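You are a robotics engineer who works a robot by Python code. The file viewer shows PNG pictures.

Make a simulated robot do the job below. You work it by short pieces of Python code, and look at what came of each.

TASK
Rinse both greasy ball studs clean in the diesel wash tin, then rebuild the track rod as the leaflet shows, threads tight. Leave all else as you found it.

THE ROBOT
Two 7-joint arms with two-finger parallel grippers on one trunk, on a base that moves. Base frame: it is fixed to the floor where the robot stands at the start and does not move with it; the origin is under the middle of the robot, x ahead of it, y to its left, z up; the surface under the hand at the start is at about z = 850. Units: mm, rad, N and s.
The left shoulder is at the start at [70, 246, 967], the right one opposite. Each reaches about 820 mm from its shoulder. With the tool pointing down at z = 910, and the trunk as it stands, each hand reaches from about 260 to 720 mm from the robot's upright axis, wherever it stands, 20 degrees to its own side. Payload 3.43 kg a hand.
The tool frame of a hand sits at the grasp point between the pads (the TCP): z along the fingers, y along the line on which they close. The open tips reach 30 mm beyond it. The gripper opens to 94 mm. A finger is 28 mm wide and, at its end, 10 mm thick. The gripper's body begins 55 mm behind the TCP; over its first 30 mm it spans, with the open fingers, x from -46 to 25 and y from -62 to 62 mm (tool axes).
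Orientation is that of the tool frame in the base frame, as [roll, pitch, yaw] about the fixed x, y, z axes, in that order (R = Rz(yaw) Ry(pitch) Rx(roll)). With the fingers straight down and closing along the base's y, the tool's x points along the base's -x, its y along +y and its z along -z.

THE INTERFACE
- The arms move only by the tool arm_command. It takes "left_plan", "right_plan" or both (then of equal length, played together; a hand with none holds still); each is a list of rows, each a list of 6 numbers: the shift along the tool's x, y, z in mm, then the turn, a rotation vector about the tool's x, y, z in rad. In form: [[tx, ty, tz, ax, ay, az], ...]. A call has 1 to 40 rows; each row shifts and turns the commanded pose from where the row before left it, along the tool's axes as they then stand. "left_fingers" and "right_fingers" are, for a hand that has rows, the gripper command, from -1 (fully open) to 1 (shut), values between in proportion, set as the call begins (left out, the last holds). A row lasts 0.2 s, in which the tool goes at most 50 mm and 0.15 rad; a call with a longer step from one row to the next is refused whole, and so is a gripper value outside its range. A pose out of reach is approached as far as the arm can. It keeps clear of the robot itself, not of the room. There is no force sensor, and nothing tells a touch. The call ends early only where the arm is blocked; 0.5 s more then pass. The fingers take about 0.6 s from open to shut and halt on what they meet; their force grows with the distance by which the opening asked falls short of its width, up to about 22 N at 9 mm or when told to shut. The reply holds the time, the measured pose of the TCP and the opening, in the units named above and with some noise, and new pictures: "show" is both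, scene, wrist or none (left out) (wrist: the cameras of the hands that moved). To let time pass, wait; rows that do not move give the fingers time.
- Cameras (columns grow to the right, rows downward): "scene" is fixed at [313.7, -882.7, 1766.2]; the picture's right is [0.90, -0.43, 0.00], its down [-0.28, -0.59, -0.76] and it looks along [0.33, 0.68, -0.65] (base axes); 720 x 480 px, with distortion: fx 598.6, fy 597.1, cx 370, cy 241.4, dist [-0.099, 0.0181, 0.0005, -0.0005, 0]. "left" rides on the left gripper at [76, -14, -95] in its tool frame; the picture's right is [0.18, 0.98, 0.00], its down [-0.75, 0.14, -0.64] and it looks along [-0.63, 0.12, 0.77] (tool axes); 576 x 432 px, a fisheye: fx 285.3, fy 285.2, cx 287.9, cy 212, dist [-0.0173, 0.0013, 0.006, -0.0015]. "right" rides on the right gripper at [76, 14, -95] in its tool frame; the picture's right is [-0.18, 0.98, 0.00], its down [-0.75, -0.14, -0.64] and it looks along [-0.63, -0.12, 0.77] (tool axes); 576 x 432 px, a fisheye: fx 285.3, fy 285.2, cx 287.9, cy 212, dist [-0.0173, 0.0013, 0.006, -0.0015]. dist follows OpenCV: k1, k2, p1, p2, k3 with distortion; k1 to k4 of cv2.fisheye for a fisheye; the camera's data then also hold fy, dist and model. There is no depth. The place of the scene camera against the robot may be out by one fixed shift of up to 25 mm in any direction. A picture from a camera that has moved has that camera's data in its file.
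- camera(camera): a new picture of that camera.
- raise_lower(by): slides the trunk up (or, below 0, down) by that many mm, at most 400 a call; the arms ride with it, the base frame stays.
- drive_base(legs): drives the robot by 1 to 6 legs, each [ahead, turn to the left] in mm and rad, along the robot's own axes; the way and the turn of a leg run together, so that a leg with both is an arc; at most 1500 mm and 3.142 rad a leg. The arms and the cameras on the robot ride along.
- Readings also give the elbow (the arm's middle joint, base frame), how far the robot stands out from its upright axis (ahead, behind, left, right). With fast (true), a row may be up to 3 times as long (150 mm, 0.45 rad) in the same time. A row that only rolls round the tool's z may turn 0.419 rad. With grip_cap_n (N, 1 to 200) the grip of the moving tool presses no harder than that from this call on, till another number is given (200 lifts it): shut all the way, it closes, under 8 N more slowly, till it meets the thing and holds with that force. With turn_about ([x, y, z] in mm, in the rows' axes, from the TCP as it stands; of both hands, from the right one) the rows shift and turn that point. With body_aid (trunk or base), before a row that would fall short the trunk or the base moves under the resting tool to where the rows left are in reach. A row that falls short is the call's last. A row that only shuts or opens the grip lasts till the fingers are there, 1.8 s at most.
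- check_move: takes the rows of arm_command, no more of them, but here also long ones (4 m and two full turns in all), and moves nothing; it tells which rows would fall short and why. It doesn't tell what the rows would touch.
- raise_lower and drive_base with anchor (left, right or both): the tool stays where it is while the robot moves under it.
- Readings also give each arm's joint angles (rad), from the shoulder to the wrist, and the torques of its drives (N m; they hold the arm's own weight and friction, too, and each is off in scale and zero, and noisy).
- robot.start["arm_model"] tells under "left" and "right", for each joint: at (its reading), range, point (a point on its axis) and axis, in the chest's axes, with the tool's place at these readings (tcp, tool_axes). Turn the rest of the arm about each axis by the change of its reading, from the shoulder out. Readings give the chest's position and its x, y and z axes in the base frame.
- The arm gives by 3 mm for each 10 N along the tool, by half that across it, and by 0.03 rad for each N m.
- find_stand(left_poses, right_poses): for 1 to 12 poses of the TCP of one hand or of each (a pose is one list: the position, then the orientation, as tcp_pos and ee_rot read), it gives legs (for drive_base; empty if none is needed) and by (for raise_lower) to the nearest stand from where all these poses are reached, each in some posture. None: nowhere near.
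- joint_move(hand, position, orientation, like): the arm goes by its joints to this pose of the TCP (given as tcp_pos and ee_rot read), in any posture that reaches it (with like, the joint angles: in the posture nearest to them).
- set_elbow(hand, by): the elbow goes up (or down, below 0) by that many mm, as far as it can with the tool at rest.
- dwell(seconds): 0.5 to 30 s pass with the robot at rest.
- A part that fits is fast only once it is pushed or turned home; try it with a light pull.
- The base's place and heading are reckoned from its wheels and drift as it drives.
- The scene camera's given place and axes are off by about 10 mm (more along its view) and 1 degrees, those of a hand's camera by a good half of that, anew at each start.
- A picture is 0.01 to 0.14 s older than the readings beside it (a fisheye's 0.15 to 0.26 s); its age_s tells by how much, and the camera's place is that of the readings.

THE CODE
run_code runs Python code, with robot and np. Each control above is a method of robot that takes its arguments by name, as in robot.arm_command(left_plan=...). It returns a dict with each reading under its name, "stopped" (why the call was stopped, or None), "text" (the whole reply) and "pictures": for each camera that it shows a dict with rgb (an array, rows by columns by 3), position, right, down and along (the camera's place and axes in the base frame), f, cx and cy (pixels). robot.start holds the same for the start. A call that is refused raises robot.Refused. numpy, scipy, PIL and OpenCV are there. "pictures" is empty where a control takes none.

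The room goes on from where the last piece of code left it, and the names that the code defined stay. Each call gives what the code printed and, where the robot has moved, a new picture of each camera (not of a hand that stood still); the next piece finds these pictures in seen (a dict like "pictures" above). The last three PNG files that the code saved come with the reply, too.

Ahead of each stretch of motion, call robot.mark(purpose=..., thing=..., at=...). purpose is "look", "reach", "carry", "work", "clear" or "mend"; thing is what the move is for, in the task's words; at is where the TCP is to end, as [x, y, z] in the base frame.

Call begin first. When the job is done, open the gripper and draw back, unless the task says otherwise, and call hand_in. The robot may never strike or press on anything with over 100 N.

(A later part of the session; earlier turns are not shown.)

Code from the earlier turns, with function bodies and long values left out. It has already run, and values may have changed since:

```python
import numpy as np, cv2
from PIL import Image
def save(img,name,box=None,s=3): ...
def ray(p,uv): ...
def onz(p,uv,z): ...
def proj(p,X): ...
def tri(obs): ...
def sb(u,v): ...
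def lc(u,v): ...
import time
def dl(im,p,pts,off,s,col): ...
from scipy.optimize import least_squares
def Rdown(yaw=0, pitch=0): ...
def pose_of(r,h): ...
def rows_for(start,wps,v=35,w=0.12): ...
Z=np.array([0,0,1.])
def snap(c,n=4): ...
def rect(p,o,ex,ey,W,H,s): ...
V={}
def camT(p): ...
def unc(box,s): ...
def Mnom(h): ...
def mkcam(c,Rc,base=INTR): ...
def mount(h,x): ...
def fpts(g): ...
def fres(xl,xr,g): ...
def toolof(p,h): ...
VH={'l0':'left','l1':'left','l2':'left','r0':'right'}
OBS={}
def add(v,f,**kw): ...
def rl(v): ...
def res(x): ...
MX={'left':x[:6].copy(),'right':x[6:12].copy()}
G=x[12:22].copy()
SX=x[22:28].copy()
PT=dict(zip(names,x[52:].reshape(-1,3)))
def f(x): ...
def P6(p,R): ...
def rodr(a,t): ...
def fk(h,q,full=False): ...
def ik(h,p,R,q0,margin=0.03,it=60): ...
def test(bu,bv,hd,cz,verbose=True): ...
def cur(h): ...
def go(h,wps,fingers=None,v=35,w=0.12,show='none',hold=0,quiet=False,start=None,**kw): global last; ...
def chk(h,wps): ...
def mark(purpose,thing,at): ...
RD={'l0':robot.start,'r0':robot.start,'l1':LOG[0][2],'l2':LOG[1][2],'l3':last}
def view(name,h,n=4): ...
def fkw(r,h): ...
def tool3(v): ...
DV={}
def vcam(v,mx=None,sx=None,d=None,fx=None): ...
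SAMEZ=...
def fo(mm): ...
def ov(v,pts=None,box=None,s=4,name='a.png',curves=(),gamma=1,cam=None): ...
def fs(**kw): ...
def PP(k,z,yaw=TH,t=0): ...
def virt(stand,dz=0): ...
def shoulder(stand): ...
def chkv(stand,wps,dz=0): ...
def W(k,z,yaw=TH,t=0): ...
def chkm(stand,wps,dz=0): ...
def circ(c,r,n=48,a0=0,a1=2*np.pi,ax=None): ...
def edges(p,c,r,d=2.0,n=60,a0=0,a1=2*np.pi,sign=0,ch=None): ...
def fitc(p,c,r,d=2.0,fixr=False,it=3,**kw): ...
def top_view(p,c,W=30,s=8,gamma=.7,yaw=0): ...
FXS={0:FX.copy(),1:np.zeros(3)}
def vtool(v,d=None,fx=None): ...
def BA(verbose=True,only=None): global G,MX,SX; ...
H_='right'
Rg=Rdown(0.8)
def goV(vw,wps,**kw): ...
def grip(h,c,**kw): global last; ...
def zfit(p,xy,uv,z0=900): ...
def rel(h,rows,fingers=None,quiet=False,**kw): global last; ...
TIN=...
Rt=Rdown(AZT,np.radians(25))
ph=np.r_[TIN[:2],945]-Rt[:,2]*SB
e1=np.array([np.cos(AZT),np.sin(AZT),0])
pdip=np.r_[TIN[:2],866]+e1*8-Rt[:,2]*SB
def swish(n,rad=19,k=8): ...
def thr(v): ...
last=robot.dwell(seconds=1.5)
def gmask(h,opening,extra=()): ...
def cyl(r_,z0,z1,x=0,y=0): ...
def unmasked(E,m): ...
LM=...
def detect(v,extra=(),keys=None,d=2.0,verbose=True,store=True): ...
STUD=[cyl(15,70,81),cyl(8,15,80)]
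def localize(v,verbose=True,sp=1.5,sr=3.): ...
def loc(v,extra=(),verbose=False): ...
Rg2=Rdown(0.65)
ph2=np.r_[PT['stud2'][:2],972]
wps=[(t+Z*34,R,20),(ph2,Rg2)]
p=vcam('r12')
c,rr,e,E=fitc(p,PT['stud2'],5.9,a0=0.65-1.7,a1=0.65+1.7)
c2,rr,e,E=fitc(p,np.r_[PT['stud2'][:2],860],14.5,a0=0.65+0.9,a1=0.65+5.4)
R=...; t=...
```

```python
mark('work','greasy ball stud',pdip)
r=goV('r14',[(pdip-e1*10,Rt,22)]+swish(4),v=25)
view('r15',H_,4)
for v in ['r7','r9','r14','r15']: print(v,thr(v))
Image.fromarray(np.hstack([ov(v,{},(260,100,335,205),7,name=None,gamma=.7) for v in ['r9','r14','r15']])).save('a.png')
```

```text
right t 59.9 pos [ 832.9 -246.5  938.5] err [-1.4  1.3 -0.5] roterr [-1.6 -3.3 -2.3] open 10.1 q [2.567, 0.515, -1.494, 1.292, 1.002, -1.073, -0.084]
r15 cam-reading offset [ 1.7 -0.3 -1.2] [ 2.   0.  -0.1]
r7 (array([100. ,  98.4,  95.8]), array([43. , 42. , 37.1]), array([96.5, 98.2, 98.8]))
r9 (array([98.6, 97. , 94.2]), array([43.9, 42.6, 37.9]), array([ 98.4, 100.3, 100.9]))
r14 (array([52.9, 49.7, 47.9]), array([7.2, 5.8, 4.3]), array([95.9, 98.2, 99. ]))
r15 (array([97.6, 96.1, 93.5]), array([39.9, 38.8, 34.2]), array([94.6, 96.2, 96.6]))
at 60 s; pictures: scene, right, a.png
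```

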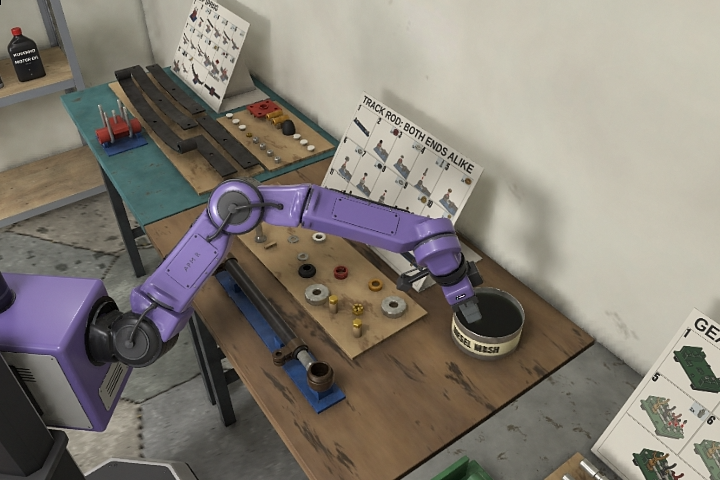

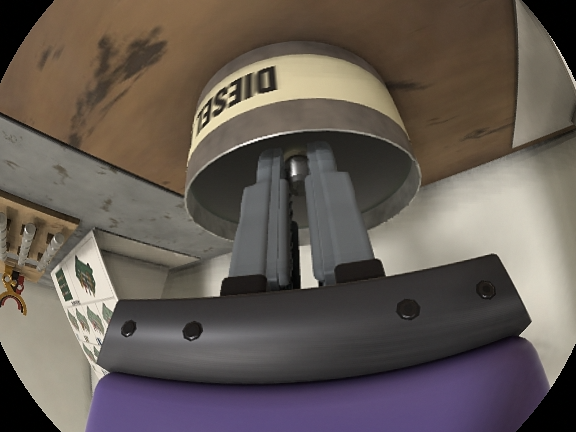

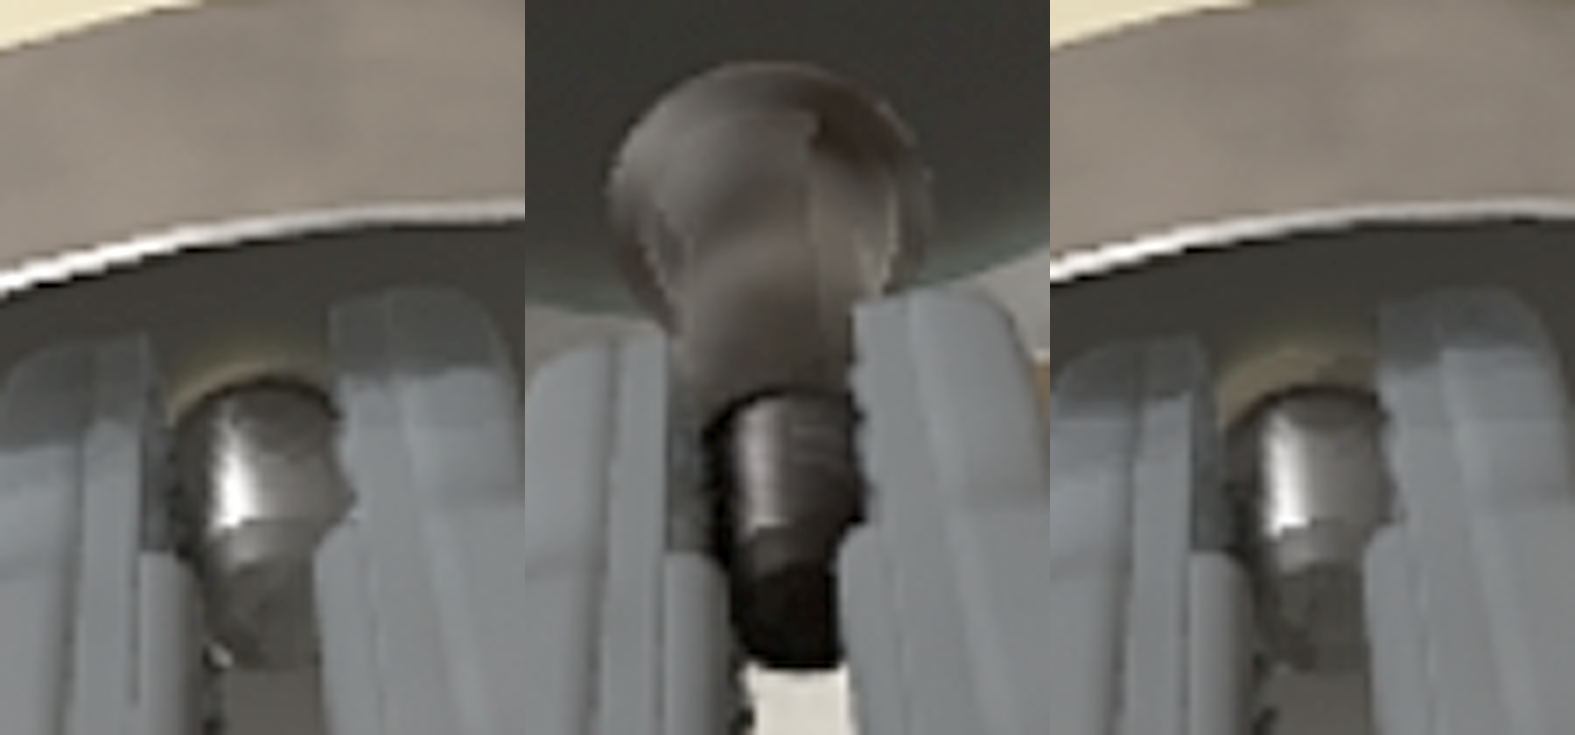

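```python
r=go(H_,swish(2)+[(ph,Rt,18)],v=25,start=(pdip-e1*19,Rt))
last=robot.dwell(seconds=1.5)
view('r16',H_,4)
Image.fromarray(np.hstack([ov(v,{},(255,90,340,205),6,name=None,gamma=.7) for v in ['r14','r16','r10']])).save('a.png')
for v in ['r14','r16','r10']: print(v,thr(v),V[v]['rgb'][112:140,285:305].mean((0,1)))
```

```text
right t 64.7 pos [ 844.3 -250.4 1018.5] err [-0.5  0.6  0.5] roterr [-1.6 -3.3 -2.3] open 10.1 q [2.637, 0.548, -1.56, 1.035, 0.983, -1.33, 0.113]
r16 cam-reading offset [ 0.3  0.4 -1.2] [ 2.3  1.  -1.1]
r14 (array([52.9, 49.7, 47.9]), array([7.2, 5.8, 4.3]), array([95.9, 98.2, 99. ])) [52.7 48.6 43. ]
r16 (array([115. , 113.2, 111.1]), array([41. , 39.8, 35.3]), array([100.1, 102.4, 103.1])) [103.1  99.1  90.6]
r10 (array([125.2, 123.4, 121.4]), array([44.3, 43.2, 38.2]), array([101.4, 103.9, 104.6])) [105.4 101.   92.1]
at 66 s; pictures: scene, right, a.png
```

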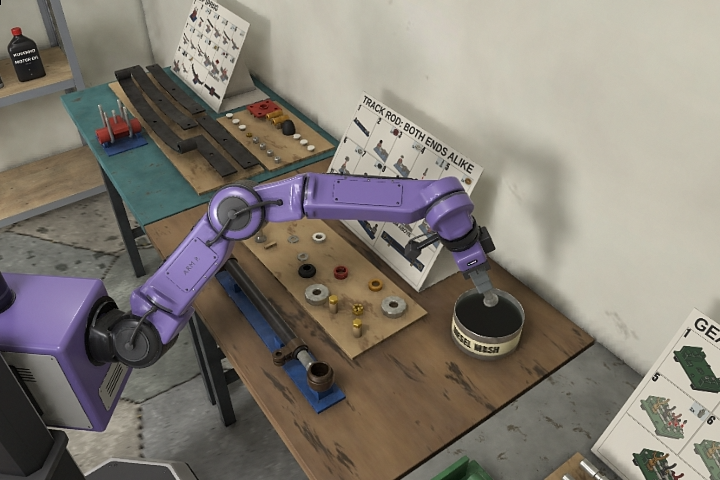

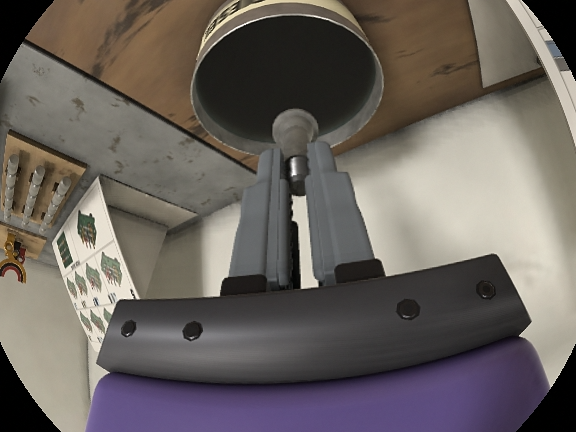

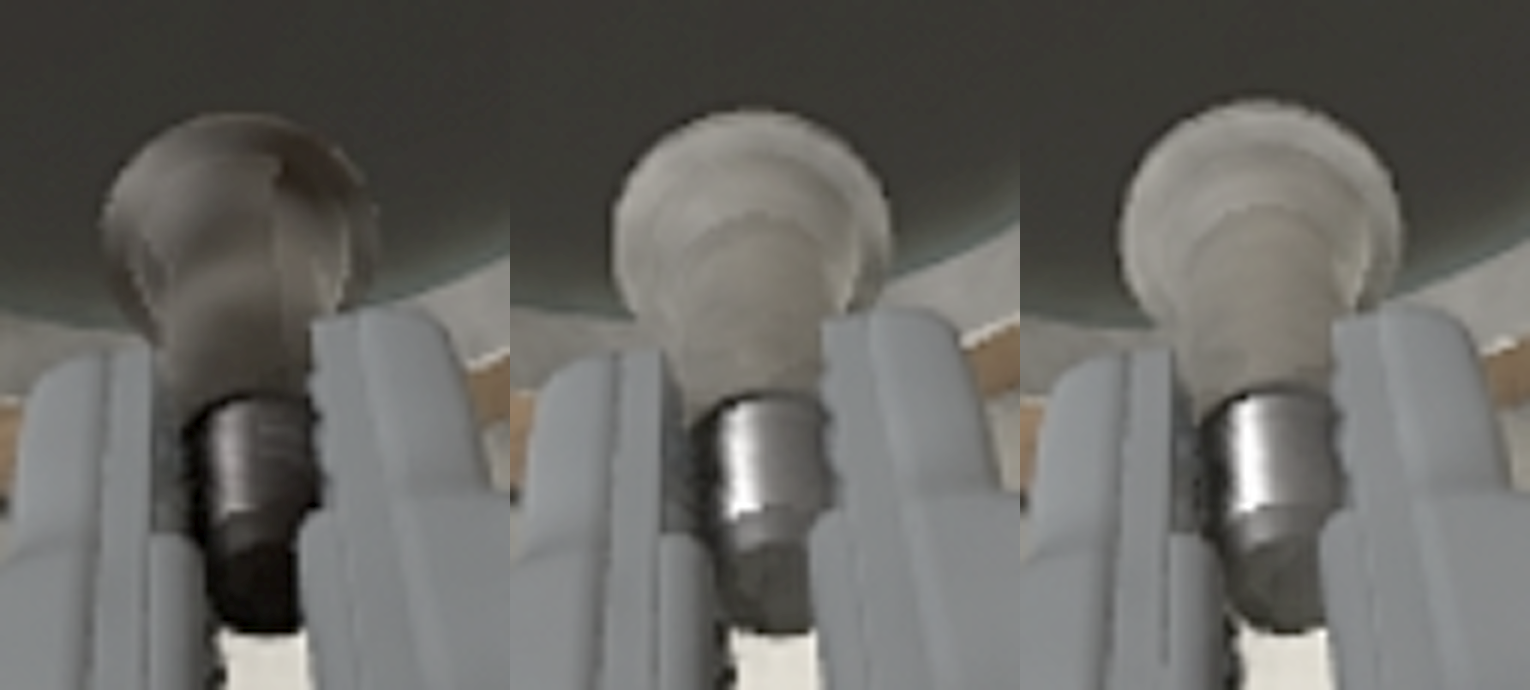

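```python
pset=np.array([700,88,937.6]); Rg3=Rdown(0.4)
wps=[(np.array([735,-100,1018.]),Rdown(0.05,np.radians(10))),(pset+np.array([3,-25,58]),Rg3),(pset+Z*14,Rg3,20)]
c=chk(H_,wps); print(c)
mark('carry','ball stud',pset)
r=go(H_,wps,v=38)
view('r17',H_,4); loc('r17',STUD,True)
```

```text
every row is in reach
right t 70.4 pos [700.1  89.3 950.2] err [ 0.1  1.3 -1.4] roterr [ 2.9 -5.3  1.6] open 10.1 q [2.512, -0.045, -1.019, 1.508, 1.042, -1.597, 0.054]
r17 cam-reading offset [ 0.1  0.  -0.1] [ 1.   1.3 -2.9]
washL d [0.1 0. ] r [6.47, 12.55] e 0.06 120 
washR d [-0.1 -0.1] r [6.5, 12.42] e 0.08 119 
whiteL d [0.1 0. ] r [7.82, 15.44] e 0.16 120 
whiteR d [-0.1  0. ] r [8.03, 15.41] e 0.17 119 
orR d [0.1 0. ] r [8.88] e 0.07 60 
redL d [0.  1.1] r [9.18] e 0.12 32 BAD
redR d [-0.3 -0.1] r [10.06] e 0.09 34 BAD
capR d [-1.5  1. ] r [9.38] e 0.16 53 BAD
r17 loc [-0.7  0.  -0.7  0.4  0.3 -0.5] rms px 0.10 ['washL', 'washR', 'whiteL', 'whiteR', 'orR'] tool [699.2  89.  949.8] lean [4.1 3.9]
at 70 s; pictures: scene, right
```

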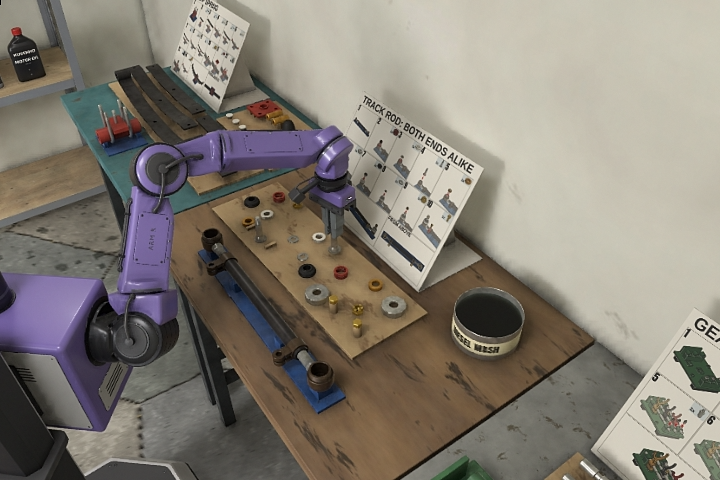

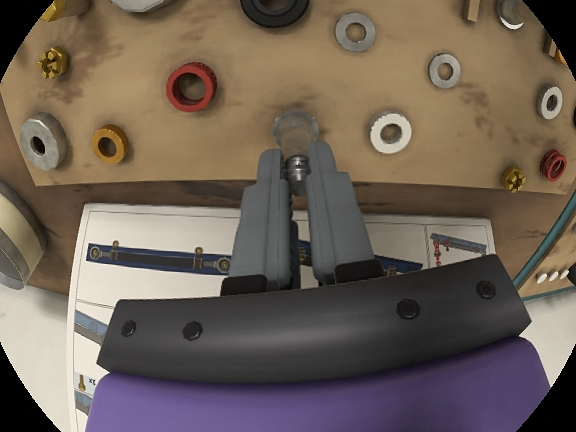

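```python
goV('r17',[(np.r_[699.2,89,937.4],Rg3)],v=7,hold=1)
mark('clear','ball stud',[699,89,970])
grip(H_,fo(46))
t,R=cur(H_)
Rg=Rdown(0.8); pv=np.r_[PT['redL'][:2],918]
wps=[(t+Z*32,R,20),(np.array([668,290,962.]),Rg),(pv,Rg,25)]
c=chk(H_,wps); print(c)
mark('reach','spring',np.r_[PT['redL'][:2],892])
r=go(H_,wps,v=38)
view('r18',H_,4); loc('r18',(),True)
ov('r18',{k:PT[k] for k in ['redL','nutL','bootL','whiteL']},(180,40,420,240),6,gamma=.7);
```

```text
right t 71.4 pos [700.3  88.  939.5] err [ 1.1 -1.   2.1] roterr [ 2.9 -5.3  1.6] open 10.1 q [2.489, -0.054, -1.028, 1.529, 1.059, -1.573, 0.024]
open 45.6 [699.9, 88.4, 940.2] None
every row is in reach
right t 74.8 pos [657.8 344.4 916.8] err [-0.5 -2.  -1.2] roterr [-1.  -6.8  3.6] open 45.6 q [2.178, -0.087, -0.695, 0.869, 1.15, -1.777, 0.335]
r18 cam-reading offset [-1.9  1.1 -0.6] [-0.2  2.3  0.6]
whiteL d [ 0.1 -0.1] r [7.79, 15.25] e 0.06 102 
redL d [-0.2  0.4] r [9.68] e 0.21 37 
bootL d [-0.  0.] r [8.51] e 0.01 55 
r18 loc [  0.4  -0.5  -0.9   0.3  -0.1 -12.8] rms px 0.37 ['whiteL', 'redL', 'bootL'] tool [657.2 344.5 916. ] lean [ 6.3 -0.5]
at 75 s; pictures: scene, right, a.png
```

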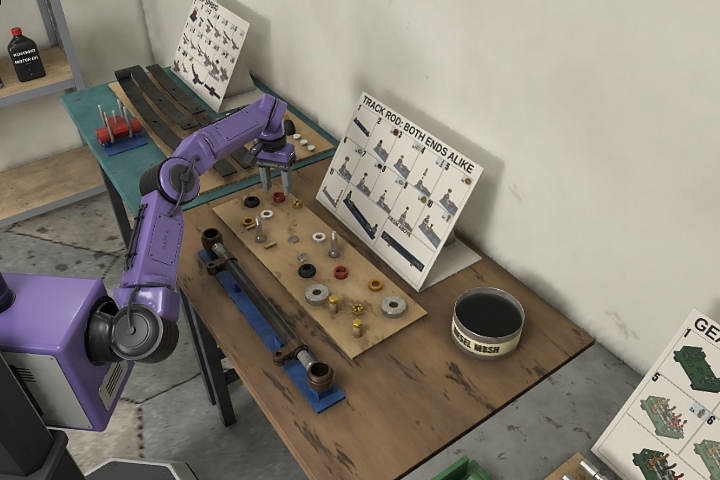

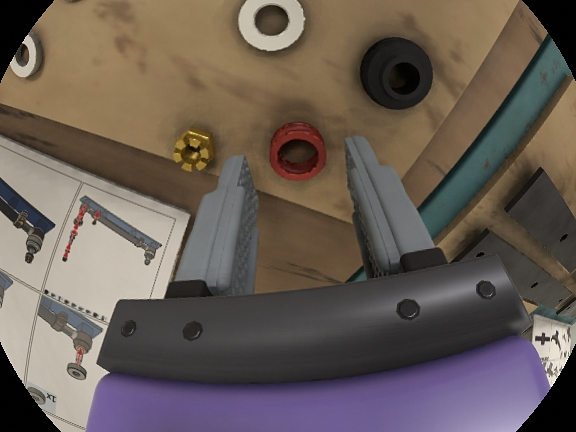

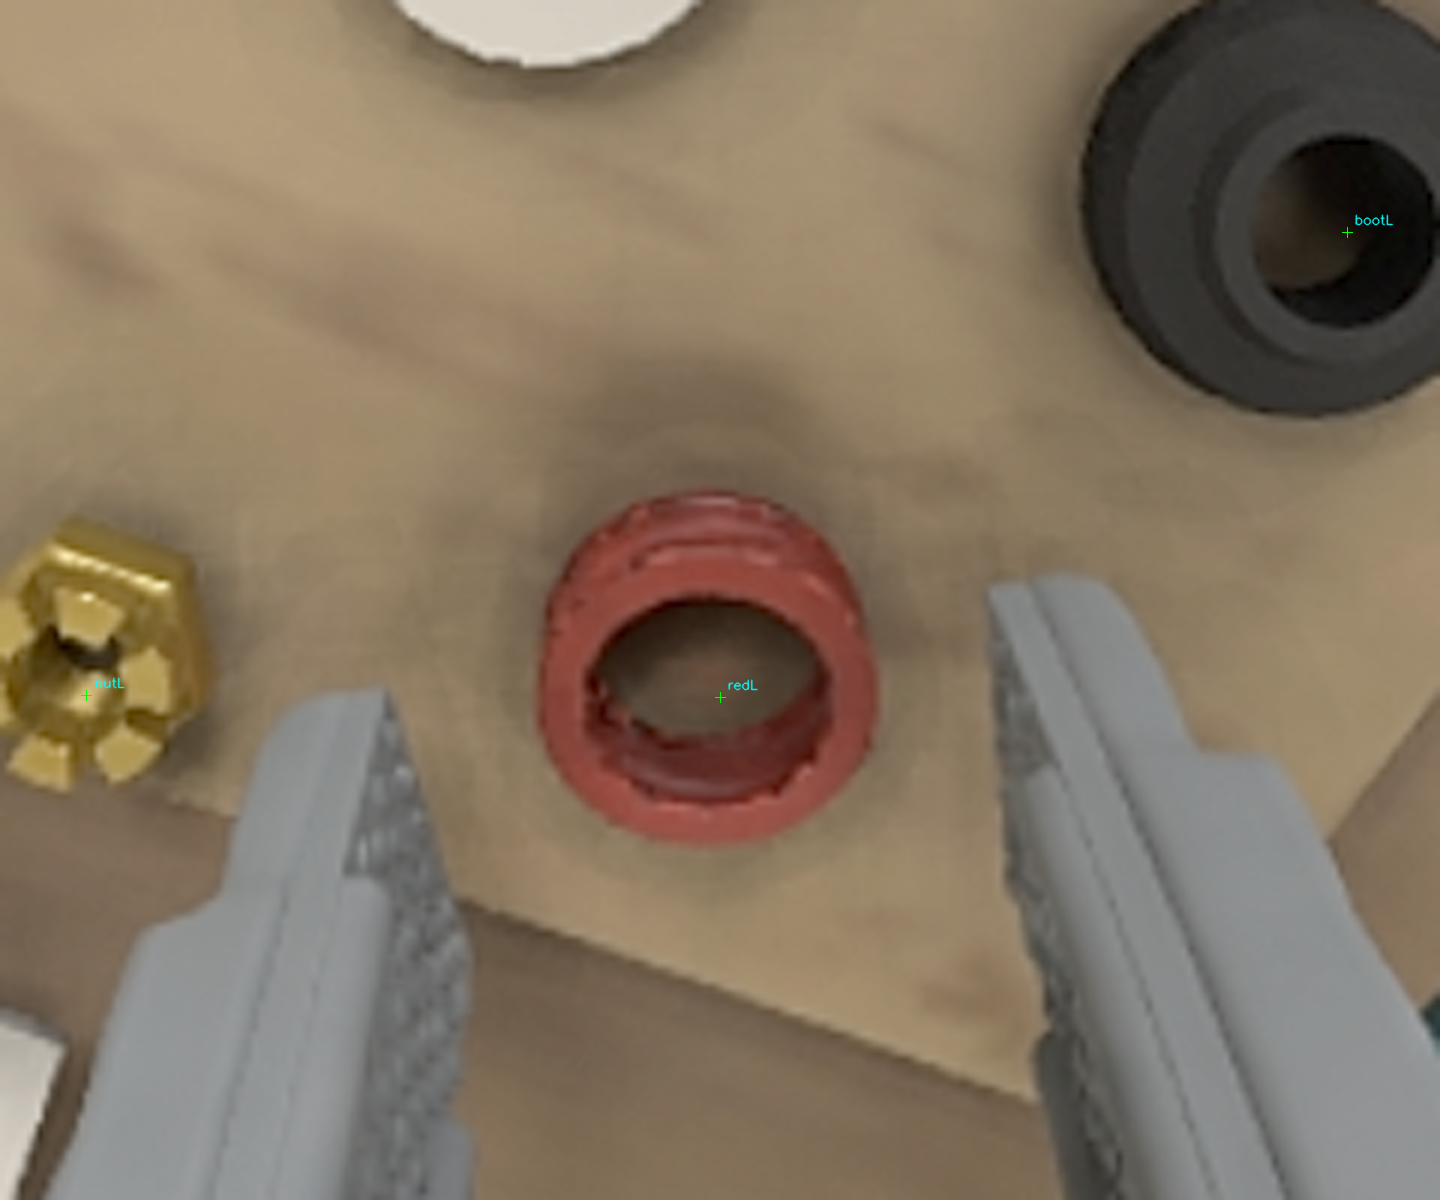

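```python
add('r18',unc((180,40),6),redL=(707,700),nutL=(78,695))
for v in ['r2','r3','r4']: detect(v,STUD if v=='r4' else (),verbose=False)
loc('r4',STUD)
for k in list(OBS):
    if k[1] in('redL','redR') and k[0] in ('r5',): del OBS[k]
import inspect
_BA_PR=[1.2,1.2,1.2,2.5,2.5,2.5]
def BA(verbose=True):
    global MX,G,SX
    inz={k for g in SAMEZ for k in g}
    names=sorted({k for v,k in OBS}); names=[k for k in names if sum((v,k) in OBS for v in V)>=2 or k in inz]
    def init(k):
        if k in PT: return PT[k]
        ob=[(vcam(v),OBS[(v,k)]) for v in V if (v,k) in OBS]
        return tri(ob)[0] if len(ob)>1 else onz(*ob[0],860)
    X0=np.array([init(k) for k in names]); hv=[v for v in VH if any((v,k) in OBS for k in names)]
    idx={v:[i for i,k in enumerate(names) if (v,k) in OBS] for v in V}; idx={v:i for v,i in idx.items() if i}
    UV={v:np.array([OBS[(v,names[i])] for i in ks]) for v,ks in idx.items()}
    fk_=sorted(FXS); n1=28+3*len(fk_); n0=n1+6*len(hv)
    def res(x,rep=False):
        mx={'left':x[:6],'right':x[6:12]}; g=x[12:22]; sx=x[22:28]; fx=dict(zip(fk_,x[28:n1].reshape(-1,3))); ds=x[n1:n0].reshape(-1,6); X=x[n0:].reshape(-1,3)
        out=[fres(x[:6],x[6:12],g),sx/15,x[28:n1]/12,(ds/_BA_PR).ravel()]
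        for v,ks in idx.items():
            e=proj(vcam(v,mx,sx,ds[hv.index(v)] if v in VH else None,fx),X[ks])-UV[v]
            out.append((e/(0.25 if v[0]=='r' and int(v[1:])>=2 else 0.45)).ravel())
            if rep: print(v,'rms %.2f'%np.sqrt((e**2).mean()),[(names[i],np.round(q,1).tolist()) for i,q in zip(ks,e) if np.abs(q).max()>.8],ds[hv.index(v)] if v in VH else '')
        for g_ in SAMEZ:
            zc=np.array([X[names.index(k)][2] for k in g_ if k in names]); out.append((zc-zc.mean())/.2)
        return np.concatenate(out)
    r=least_squares(res,np.r_[MX['left'],MX['right'],G,SX,np.concatenate([FXS[k] for k in fk_]),np.concatenate([DV.get(v,np.zeros(6)) for v in hv]),X0.ravel()],loss='soft_l1',max_nfev=15)
    x=r.x; MX={'left':x[:6].copy(),'right':x[6:12].copy()}; G=x[12:22].copy(); SX=x[22:28].copy(); FXS.update(dict(zip(fk_,x[28:n1].reshape(-1,3).copy())))
    for v,d in zip(hv,x[n1:n0].reshape(-1,6)): DV[v]=d.copy()
    PT.update(dict(zip(names,x[n0:].reshape(-1,3).copy())))
    if verbose:
        res(x,True); print(MX,G,SX,FXS)
        print({k:np.round(PT[k],1).tolist() for k in names if k[0]!='g'})
t0=time.time(); BA(); print(time.time()-t0,vtool('r18')[0])
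```

```text
r4 loc [-0.6  0.2 -0.3 -0.9 -2.1 -1.2] rms px 0.17 ['washL', 'washR', 'whiteR', 'orL', 'bootR'] tool [564.6 212.7 934.5] lean [3.7 2.4]
l1 rms 0.11 [] [-0.6  0.2 -0.5  0.7  1.4 -2.7]
l2 rms 0.08 [] [-0.3 -0.1 -0.2 -0.2 -0.   0.4]
r0 rms 0.30 [] [ 0.9 -0.5  1.3  0.9 -2.1 -0.5]
s1 rms 0.23 [] 
l0 rms 0.36 [('bootR', [-0.2, 1.3]), ('redL', [-0.9, -0.0])] [ 0.1  0.3  0.2 -1.1 -0.2 -0.2]
l4 rms 0.25 [] [ 0.1 -0.   0.2  2.6 -1.2  1. ]
r1 rms 0.31 [] [-0.1  0.   0.4  0.9 -0.7 -0.5]
s2 rms 0.44 [('cFR', [0.4, -1.2]), ('sockR', [-0.6, -0.8])] 
r2 rms 0.28 [('redL', [0.6, 1.1])] [ 0.3  0.  -0.7  0.3 -0.3  0. ]
r3 rms 0.24 [('redR', [0.8, 0.2])] [ 0.3  0.2  0.3 -1.2  0.8  0.3]
r4 rms 0.03 [] [-0.2  0.4  0.2  0.4  0.  -0.3]
r5 rms 0.02 [] [-0.3 -0.1 -0.3 -0.3 -0.2  0.7]
r11 rms 0.06 [] [ 0.2 -1.4  3.2 -1.6  0.3  0.8]
r12 rms 0.03 [] [-0.  -0.3 -0.7 -0.7 -0.3 -0.1]
r13 rms 0.05 [] [ 0.   0.3 -0.1  0.2 -0.4 -1. ]
r17 rms 0.05 [] [-0.4  0.4 -0.3 -0.4 -0.2  0.7]
r18 rms 0.07 [] [-0.1  0.  -0.2  0.1  0.2 -1.2]
{'left': array([ 5.6, -3.6, -3. ,  2.3, -1.9, -5.7]), 'right': array([-4.2, -7. ,  7.1, -7.1, -1.1, -0.1])} [ 13.7  25.  -63.7  38.   20.8  24.5  45.4 -55.5 -73.5  28.5] [ -8.4  14.1   2.6   3.8 -14.3 -12.4] {0: array([-1.4, -1.6, -4.7]), 1: array([ 0.9, -1.3, -2.7])}
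{'boltL': [627.4, -73.9, 894.4], 'boltR': [643.6, -153.3, 894.5], 'bootL': [590.6, 360.8, 871.4], 'bootR': [620.6, 59.8, 871.4], 'cBL': [682.8, 424.3, 856.2], 'cBR': [801.1, -162.0, 856.2], 'cFL': [492.3, 386.4, 856.1], 'cFR': [609.8, -201.7, 856.1], 'capL': [611.8, -20.9, 871.9], 'capR': [740.5, -124.3, 871.9], 'clampL': [428.2, 122.0, 905.9], 'clampR': [475.9, -171.1, 905.9], 'lfL': [754.0, 326.9, 846.5], 'lfR': [817.5, -98.5, 853.5], 'nutL': [691.2, 297.9, 869.0], 'nutR': [670.9, -97.3, 869.1], 'orL': [557.0, 283.4, 867.1], 'orR': [736.5, -47.8, 867.0], 'pBL': [476.6, 248.3, 853.8], 'pBR': [561.2, -275.1, 853.8], 'pFL': [418.7, 239.0, 853.8], 'pFR': [502.6, -285.7, 853.8], 'redL': [658.7, 346.3, 869.9], 'redR': [684.9, 20.1, 870.0], 'sockL': [452.8, 209.0, 918.8], 'sockR': [524.9, -243.9, 918.8], 'stud1': [565.1, 212.2, 921.5], 'stud2': [692.1, 223.1, 921.5], 'washL': [633.5, 178.5, 859.6], 'washR': [630.9, 110.9, 859.5], 'whiteL': [608.1, 294.5, 863.7], 'whiteR': [689.6, 155.3, 863.6]}
9.791681289672852 [656.7 345.1 916.7]
at 75 s; pictures: none, as the robot has not moved
```

```python
BZ=856.2
goV('r18',[(np.r_[PT['redL'][:2],892.0],Rg)],v=12,hold=1)
grip(H_,1)
view('r19',H_,4)
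del LM['redL']
RING=[cyl(16,20,37)]
loc('r19',RING)
def tcam(v):
    # camera in an upright tool-fixed frame: x forward (=-tool x), y left, z up, origin at TCP
    c,Rc=mount(VH[v],MX[VH[v]]); F=np.diag([-1.,1,-1]); return mkcam(F@c,F@Rc,V[v])
def fitm(p,c,r_,m=None,d=1.5,free='xyr',it=3,**kw):
    x=np.r_[np.array(c,float),r_]; ii=['xyzr'.index(a) for a in free]
    for k in range(it):
        E=edges(p,x[:3],x[3],d if k==0 else min(d,1.0),**kw)
        if m is not None: E=E[unmasked(E,m)]
        def f(y):
            w=x.copy(); w[ii]=y; return np.linalg.norm(onz(p,E,w[2])[:,:2]-w[:2],axis=1)-w[3]
        s=least_squares(f,x[ii],loss='cauchy',f_scale=.2); x[ii]=s.x
    return x,np.median(np.abs(s.fun)),E
t,R=vtool('r19'); pt=tcam('r19'); m=gmask(H_,last['right_opening'])
zt=PT['redL'][2]-t[2]
x,e,E=fitm(pt,[0,0,zt],9.8,m); print('inner',np.round(x,2).tolist(),e,len(E))
x2,e,E=fitm(pt,[0,0,zt],13.7,m,a0=-1.2,a1=1.2,free='xr'); print('outer far',np.round(x2,2).tolist(),e,len(E))
ov('r19',{},(230,100,370,230),9,gamma=.7,cam=pt,curves=[circ(x[:3],x[3]),circ(x[:3],13.7),circ([x[0],x[1],BZ-t[2]],13.7)]);
SL=PT['sockL']
for y in [0.8,0.5]:
    print(chk(H_,[(t+Z*40,R),(np.array([560,290,985.]),Rdown(y)),(np.r_[SL[:2],975],Rdown(y)),(np.r_[SL[:2],945],Rdown(y))]))
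```

```text
right t 75.8 pos [658.8 346.5 893.7] err [0.1 0.2 1.7] roterr [5.4 1.2 2.6] open 45.6 q [2.15, -0.087, -0.688, 0.897, 1.14, -1.714, 0.293]
open 29.6 [658.8, 346.9, 893.5] None
r19 cam-reading offset [ 0.7 -0.8 -1.9] [-0.6  2.5 -0.3]
r19 loc [ 0.3  0.3 -0.3  0.  -0.  -0.7] rms px 0.03 ['whiteL', 'bootL'] tool [659.3 346.7 892.6] lean [-0.8  3.9]
inner [-0.06, -0.36, -22.7, 11.05] 0.1011727261856663 56
outer far [-0.7, 0.0, -22.7, 16.06] 0.20184469964482066 42
every row is in reach
every row is in reach
at 77 s; pictures: scene, right, a.png
```

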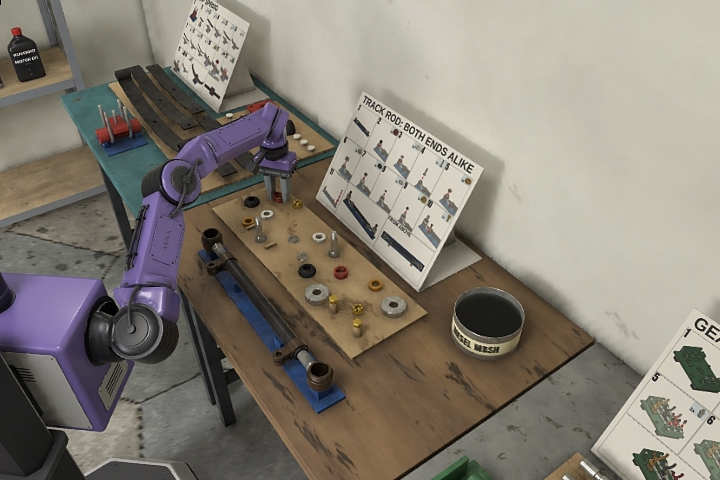

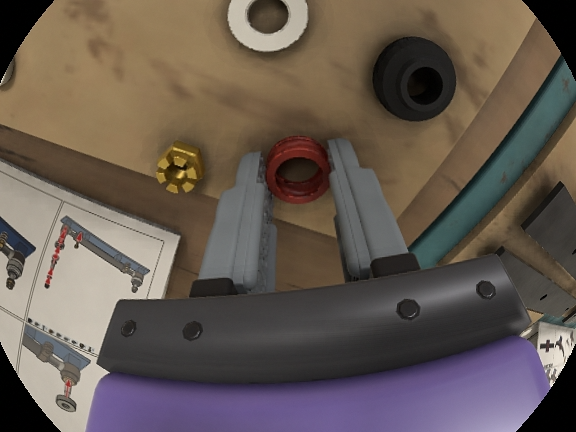

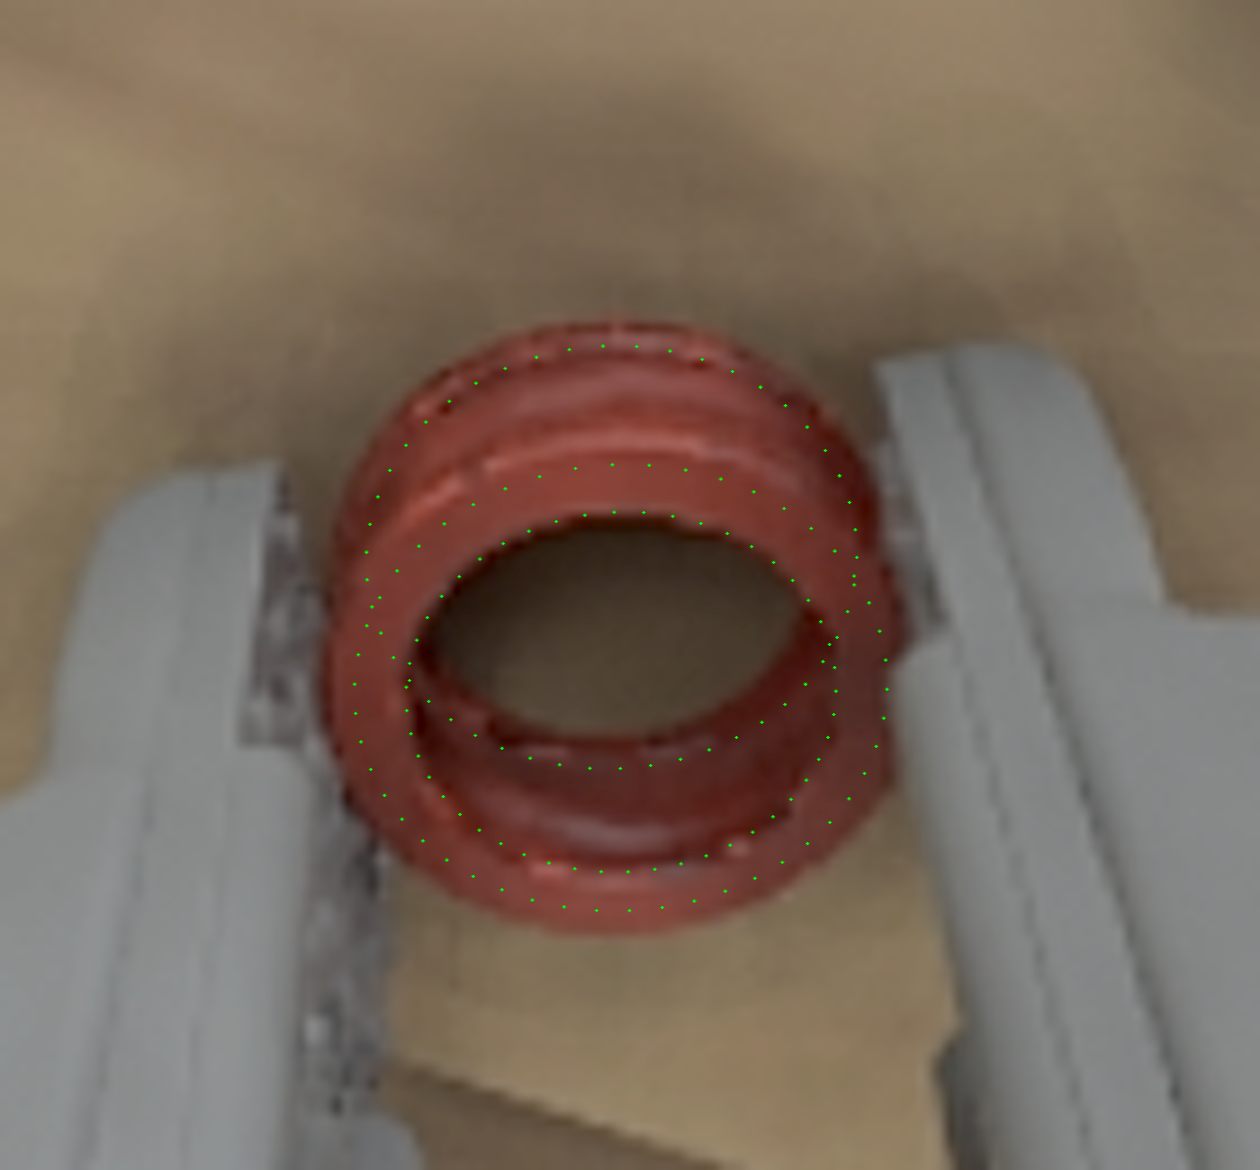

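```python
HELD=np.array([x[0],x[1]])
Rs=Rdown(0.8)
mark('carry','spring',np.r_[SL[:2],949])
r=go(H_,[(t+Z*25,R,15),(t+np.array([-25,-15,75]),R),(np.array([540,275,1000.]),Rs),(np.r_[SL[:2],995],Rs)],v=35)
view('r20',H_,4); loc('r20',RING,True)
ov('r20',{k:X for k,X in PT.items() if k[0]!='g'},(150,0,450,270),5,gamma=.6,curves=[circ(SL,16.1),circ(SL,19.3)]);
```

```text
right t 82.0 pos [455.5 206.8 993.4] err [ 2.7 -2.2 -1.6] roterr [-2.6  1.7  2.6] open 29.6 q [2.618, 1.049, 1.018, 1.939, -0.208, -2.208, 1.819]
r20 cam-reading offset [-1.4  0.3 -0.4] [ 0.8  1.8 -0.8]
washL d [0.  0.1] r [6.16, 12.48] e 0.25 116 BAD
washR d [0.1 0.1] r [6.26, 12.7] e 0.24 106 
whiteR d [-0.2  0.2] r [8.09, 15.55] e 0.19 115 
orL d [-0.1 -0.1] r [8.74] e 0.20 60 
orR d [-0.1 -0.1] r [8.64] e 0.19 57 
redR d [-0.3  0.1] r [9.6] e 0.25 33 BAD
bootR d [ 0.1 -0.2] r [8.46] e 0.07 50 
capL d [-0.1 -0. ] r [9.46] e 0.15 38 BAD
r20 loc [ 0.7  1.3  1.   1.6 -1.   0.1] rms px 0.09 ['washR', 'whiteR', 'orL', 'orR', 'bootR'] tool [455.2 208.4 994.6] lean [-0.7  0. ]
at 82 s; pictures: scene, right, a.png
```

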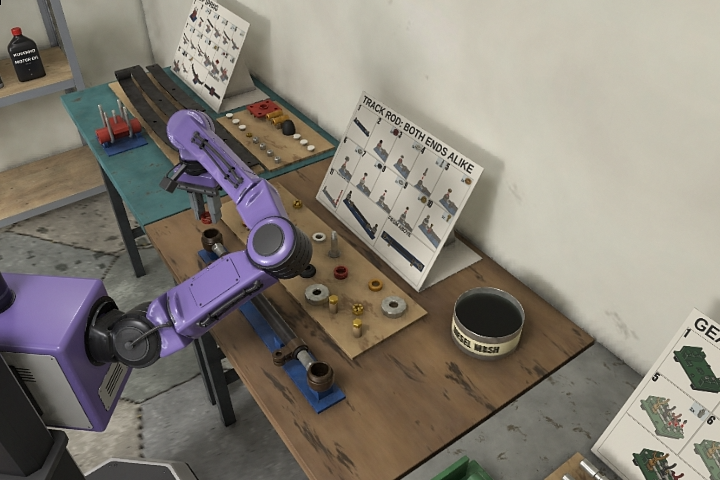

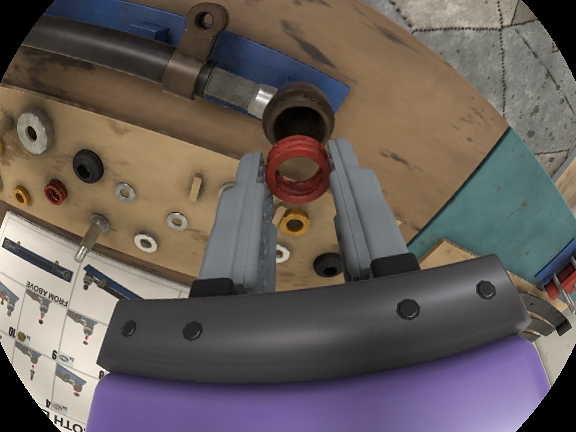

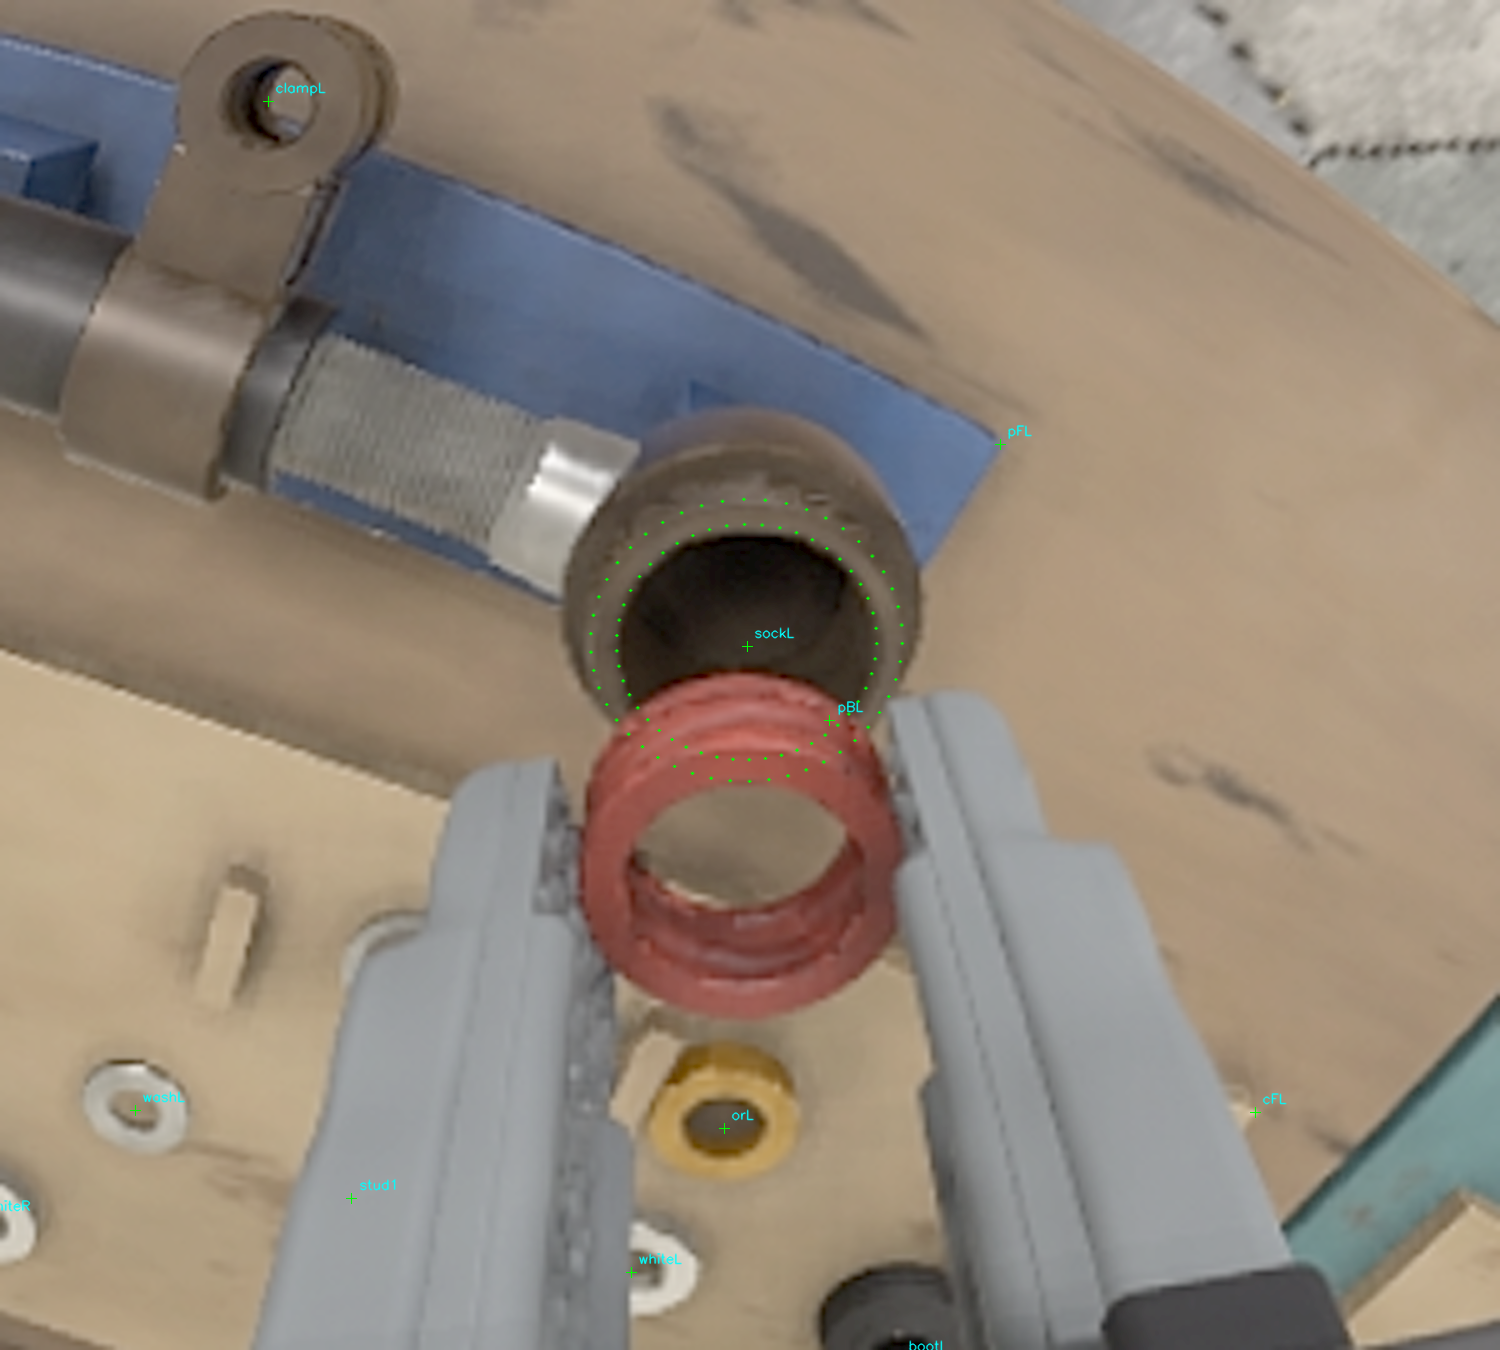

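```python
print('elbow',last['right_elbow'])
m=gmask(H_,29.6,[cyl(15.8,22,37)])
p=vcam('r20')
x,e,E=fitm(p,SL+[.9,.9,0],16.1,m,sign=1,n=120); print(np.round(x,2).tolist(),e,len(E)); OBS[('r20','sockL')]=proj(p,x[:3]); E20=E
x,e,E=fitm(p,PT['clampL'],5,None,sign=1,d=1.5); print('clamp',np.round(x,2).tolist(),e,len(E)); 
x2,e,E=fitm(p,PT['clampL'],10.5,None,d=1.5); print('clamp outer',np.round(x2,2).tolist(),e,len(E)); OBS[('r20','clampL')]=proj(p,x[:3])
add('r20',unc((150,0),5),pFL=(1003,444))
p2=vcam('r2'); x,e,E2=fitm(p2,SL,16.1,None,sign=1,n=120); print(np.round(x,2).tolist(),e,len(E2)); OBS[('r2','sockL')]=proj(p2,x[:3])
BA(False)
p=vcam('r20'); p2=vcam('r2')
s=least_squares(lambda w:np.concatenate([np.linalg.norm(onz(q,E,w[2])[:,:2]-w[:2],axis=1)-w[3] for q,E in [(p,E20),(p2,E2)]]),np.r_[SL,16.1],loss='cauchy',f_scale=.2); print('joint',np.round(s.x,2).tolist(),np.median(np.abs(s.fun)))
print(PT['sockL'],PT['clampL'],vtool('r20')[0],DV['r20'])
```

```text
elbow [516.5, -116.2, 1103.5]
[453.24, 209.88, 918.83, 16.46] 0.1864452290506442 72
clamp [428.47, 122.29, 905.91, 6.2] 0.07181978236645481 58
clamp outer [428.57, 121.9, 905.91, 11.67] 0.15797123833197002 52
[452.7, 208.94, 918.83, 16.01] 0.09765846337170103 119
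joint [452.76, 208.86, 918.08, 16.07] 0.1703765128467971
[452.9 209.1 918.1] [428.4 121.8 905.1] [454.8 207.6 994.1] [ 0.3  0.5  0.5  3.2 -2.9  1.5]
at 82 s; pictures: none, as the robot has not moved
```

```python
SL=np.array([452.8,208.95,918.1]); PT['sockL']=SL.copy(); LM['sockL']=[16.15]; LM['sockR']=[16.15]
F_=np.diag([-1.,1,-1])
def tcp_for(target,held,R): return np.array(target)-R@F_@np.array(held)
pz=tcp_for(SL+Z*5,[HELD[0],HELD[1],-36.4],Rs)
goV('r20',[(pz,Rs)],v=14,hold=1)
view('r21',H_,6); loc('r21',[cyl(15.8,22,37)])
def meas(v,target,rad,extra,free='xy',**kw):
    p=vcam(v); m=gmask(VH[v],RD[v][VH[v]+'_opening'],extra)
    x,e,E=fitm(p,target,rad,m,free=free,**kw); t,R=vtool(v)
    q=F_@R.T@(x[:3]-t)
    print('world',np.round(x,2).tolist(),'e %.2f'%e,len(E),'in tool (fwd,left,up)',np.round(q,2).tolist()); return x,q,E
ex=[cyl(15.6,22,36.6)]
x,q,E=meas('r21',SL,16.15,ex,sign=1,n=120,d=1.5)
x1,q1,E1=meas('r21',SL,19.3,ex,n=120,d=1.0)
ov('r21',{},(225,85,375,225),9,gamma=.55,curves=[circ(x[:3],16.15),circ(x[:3],19.3)]);
```

```text
right t 83.1 pos [451.7 211.4 960.4] err [-0.9  2.2  0.9] roterr [-3.2  3.9 -4.4] open 29.6 q [2.562, 1.075, 1.005, 1.998, -0.319, -2.108, 1.792]
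r21 cam-reading offset [-0.7  0.2 -0.4] [ 2.1 -0.2 -3.6]
r21 loc [ 0.2  0.1  1.1 -2.  -0.4  0.1] rms px 0.09 ['washL', 'washR', 'whiteR', 'orL', 'orR', 'bootR'] tool [451.8 211.7 961.6] lean [-3.2 -3.9]
world [452.89, 208.6, 918.1, 16.15] e 0.15 44 in tool (fwd,left,up) [-1.25, -2.9, -43.49]
world [453.32, 209.52, 918.1, 19.3] e 0.10 41 in tool (fwd,left,up) [-0.29, -2.55, -43.49]
at 83 s; pictures: scene, right, a.png
```

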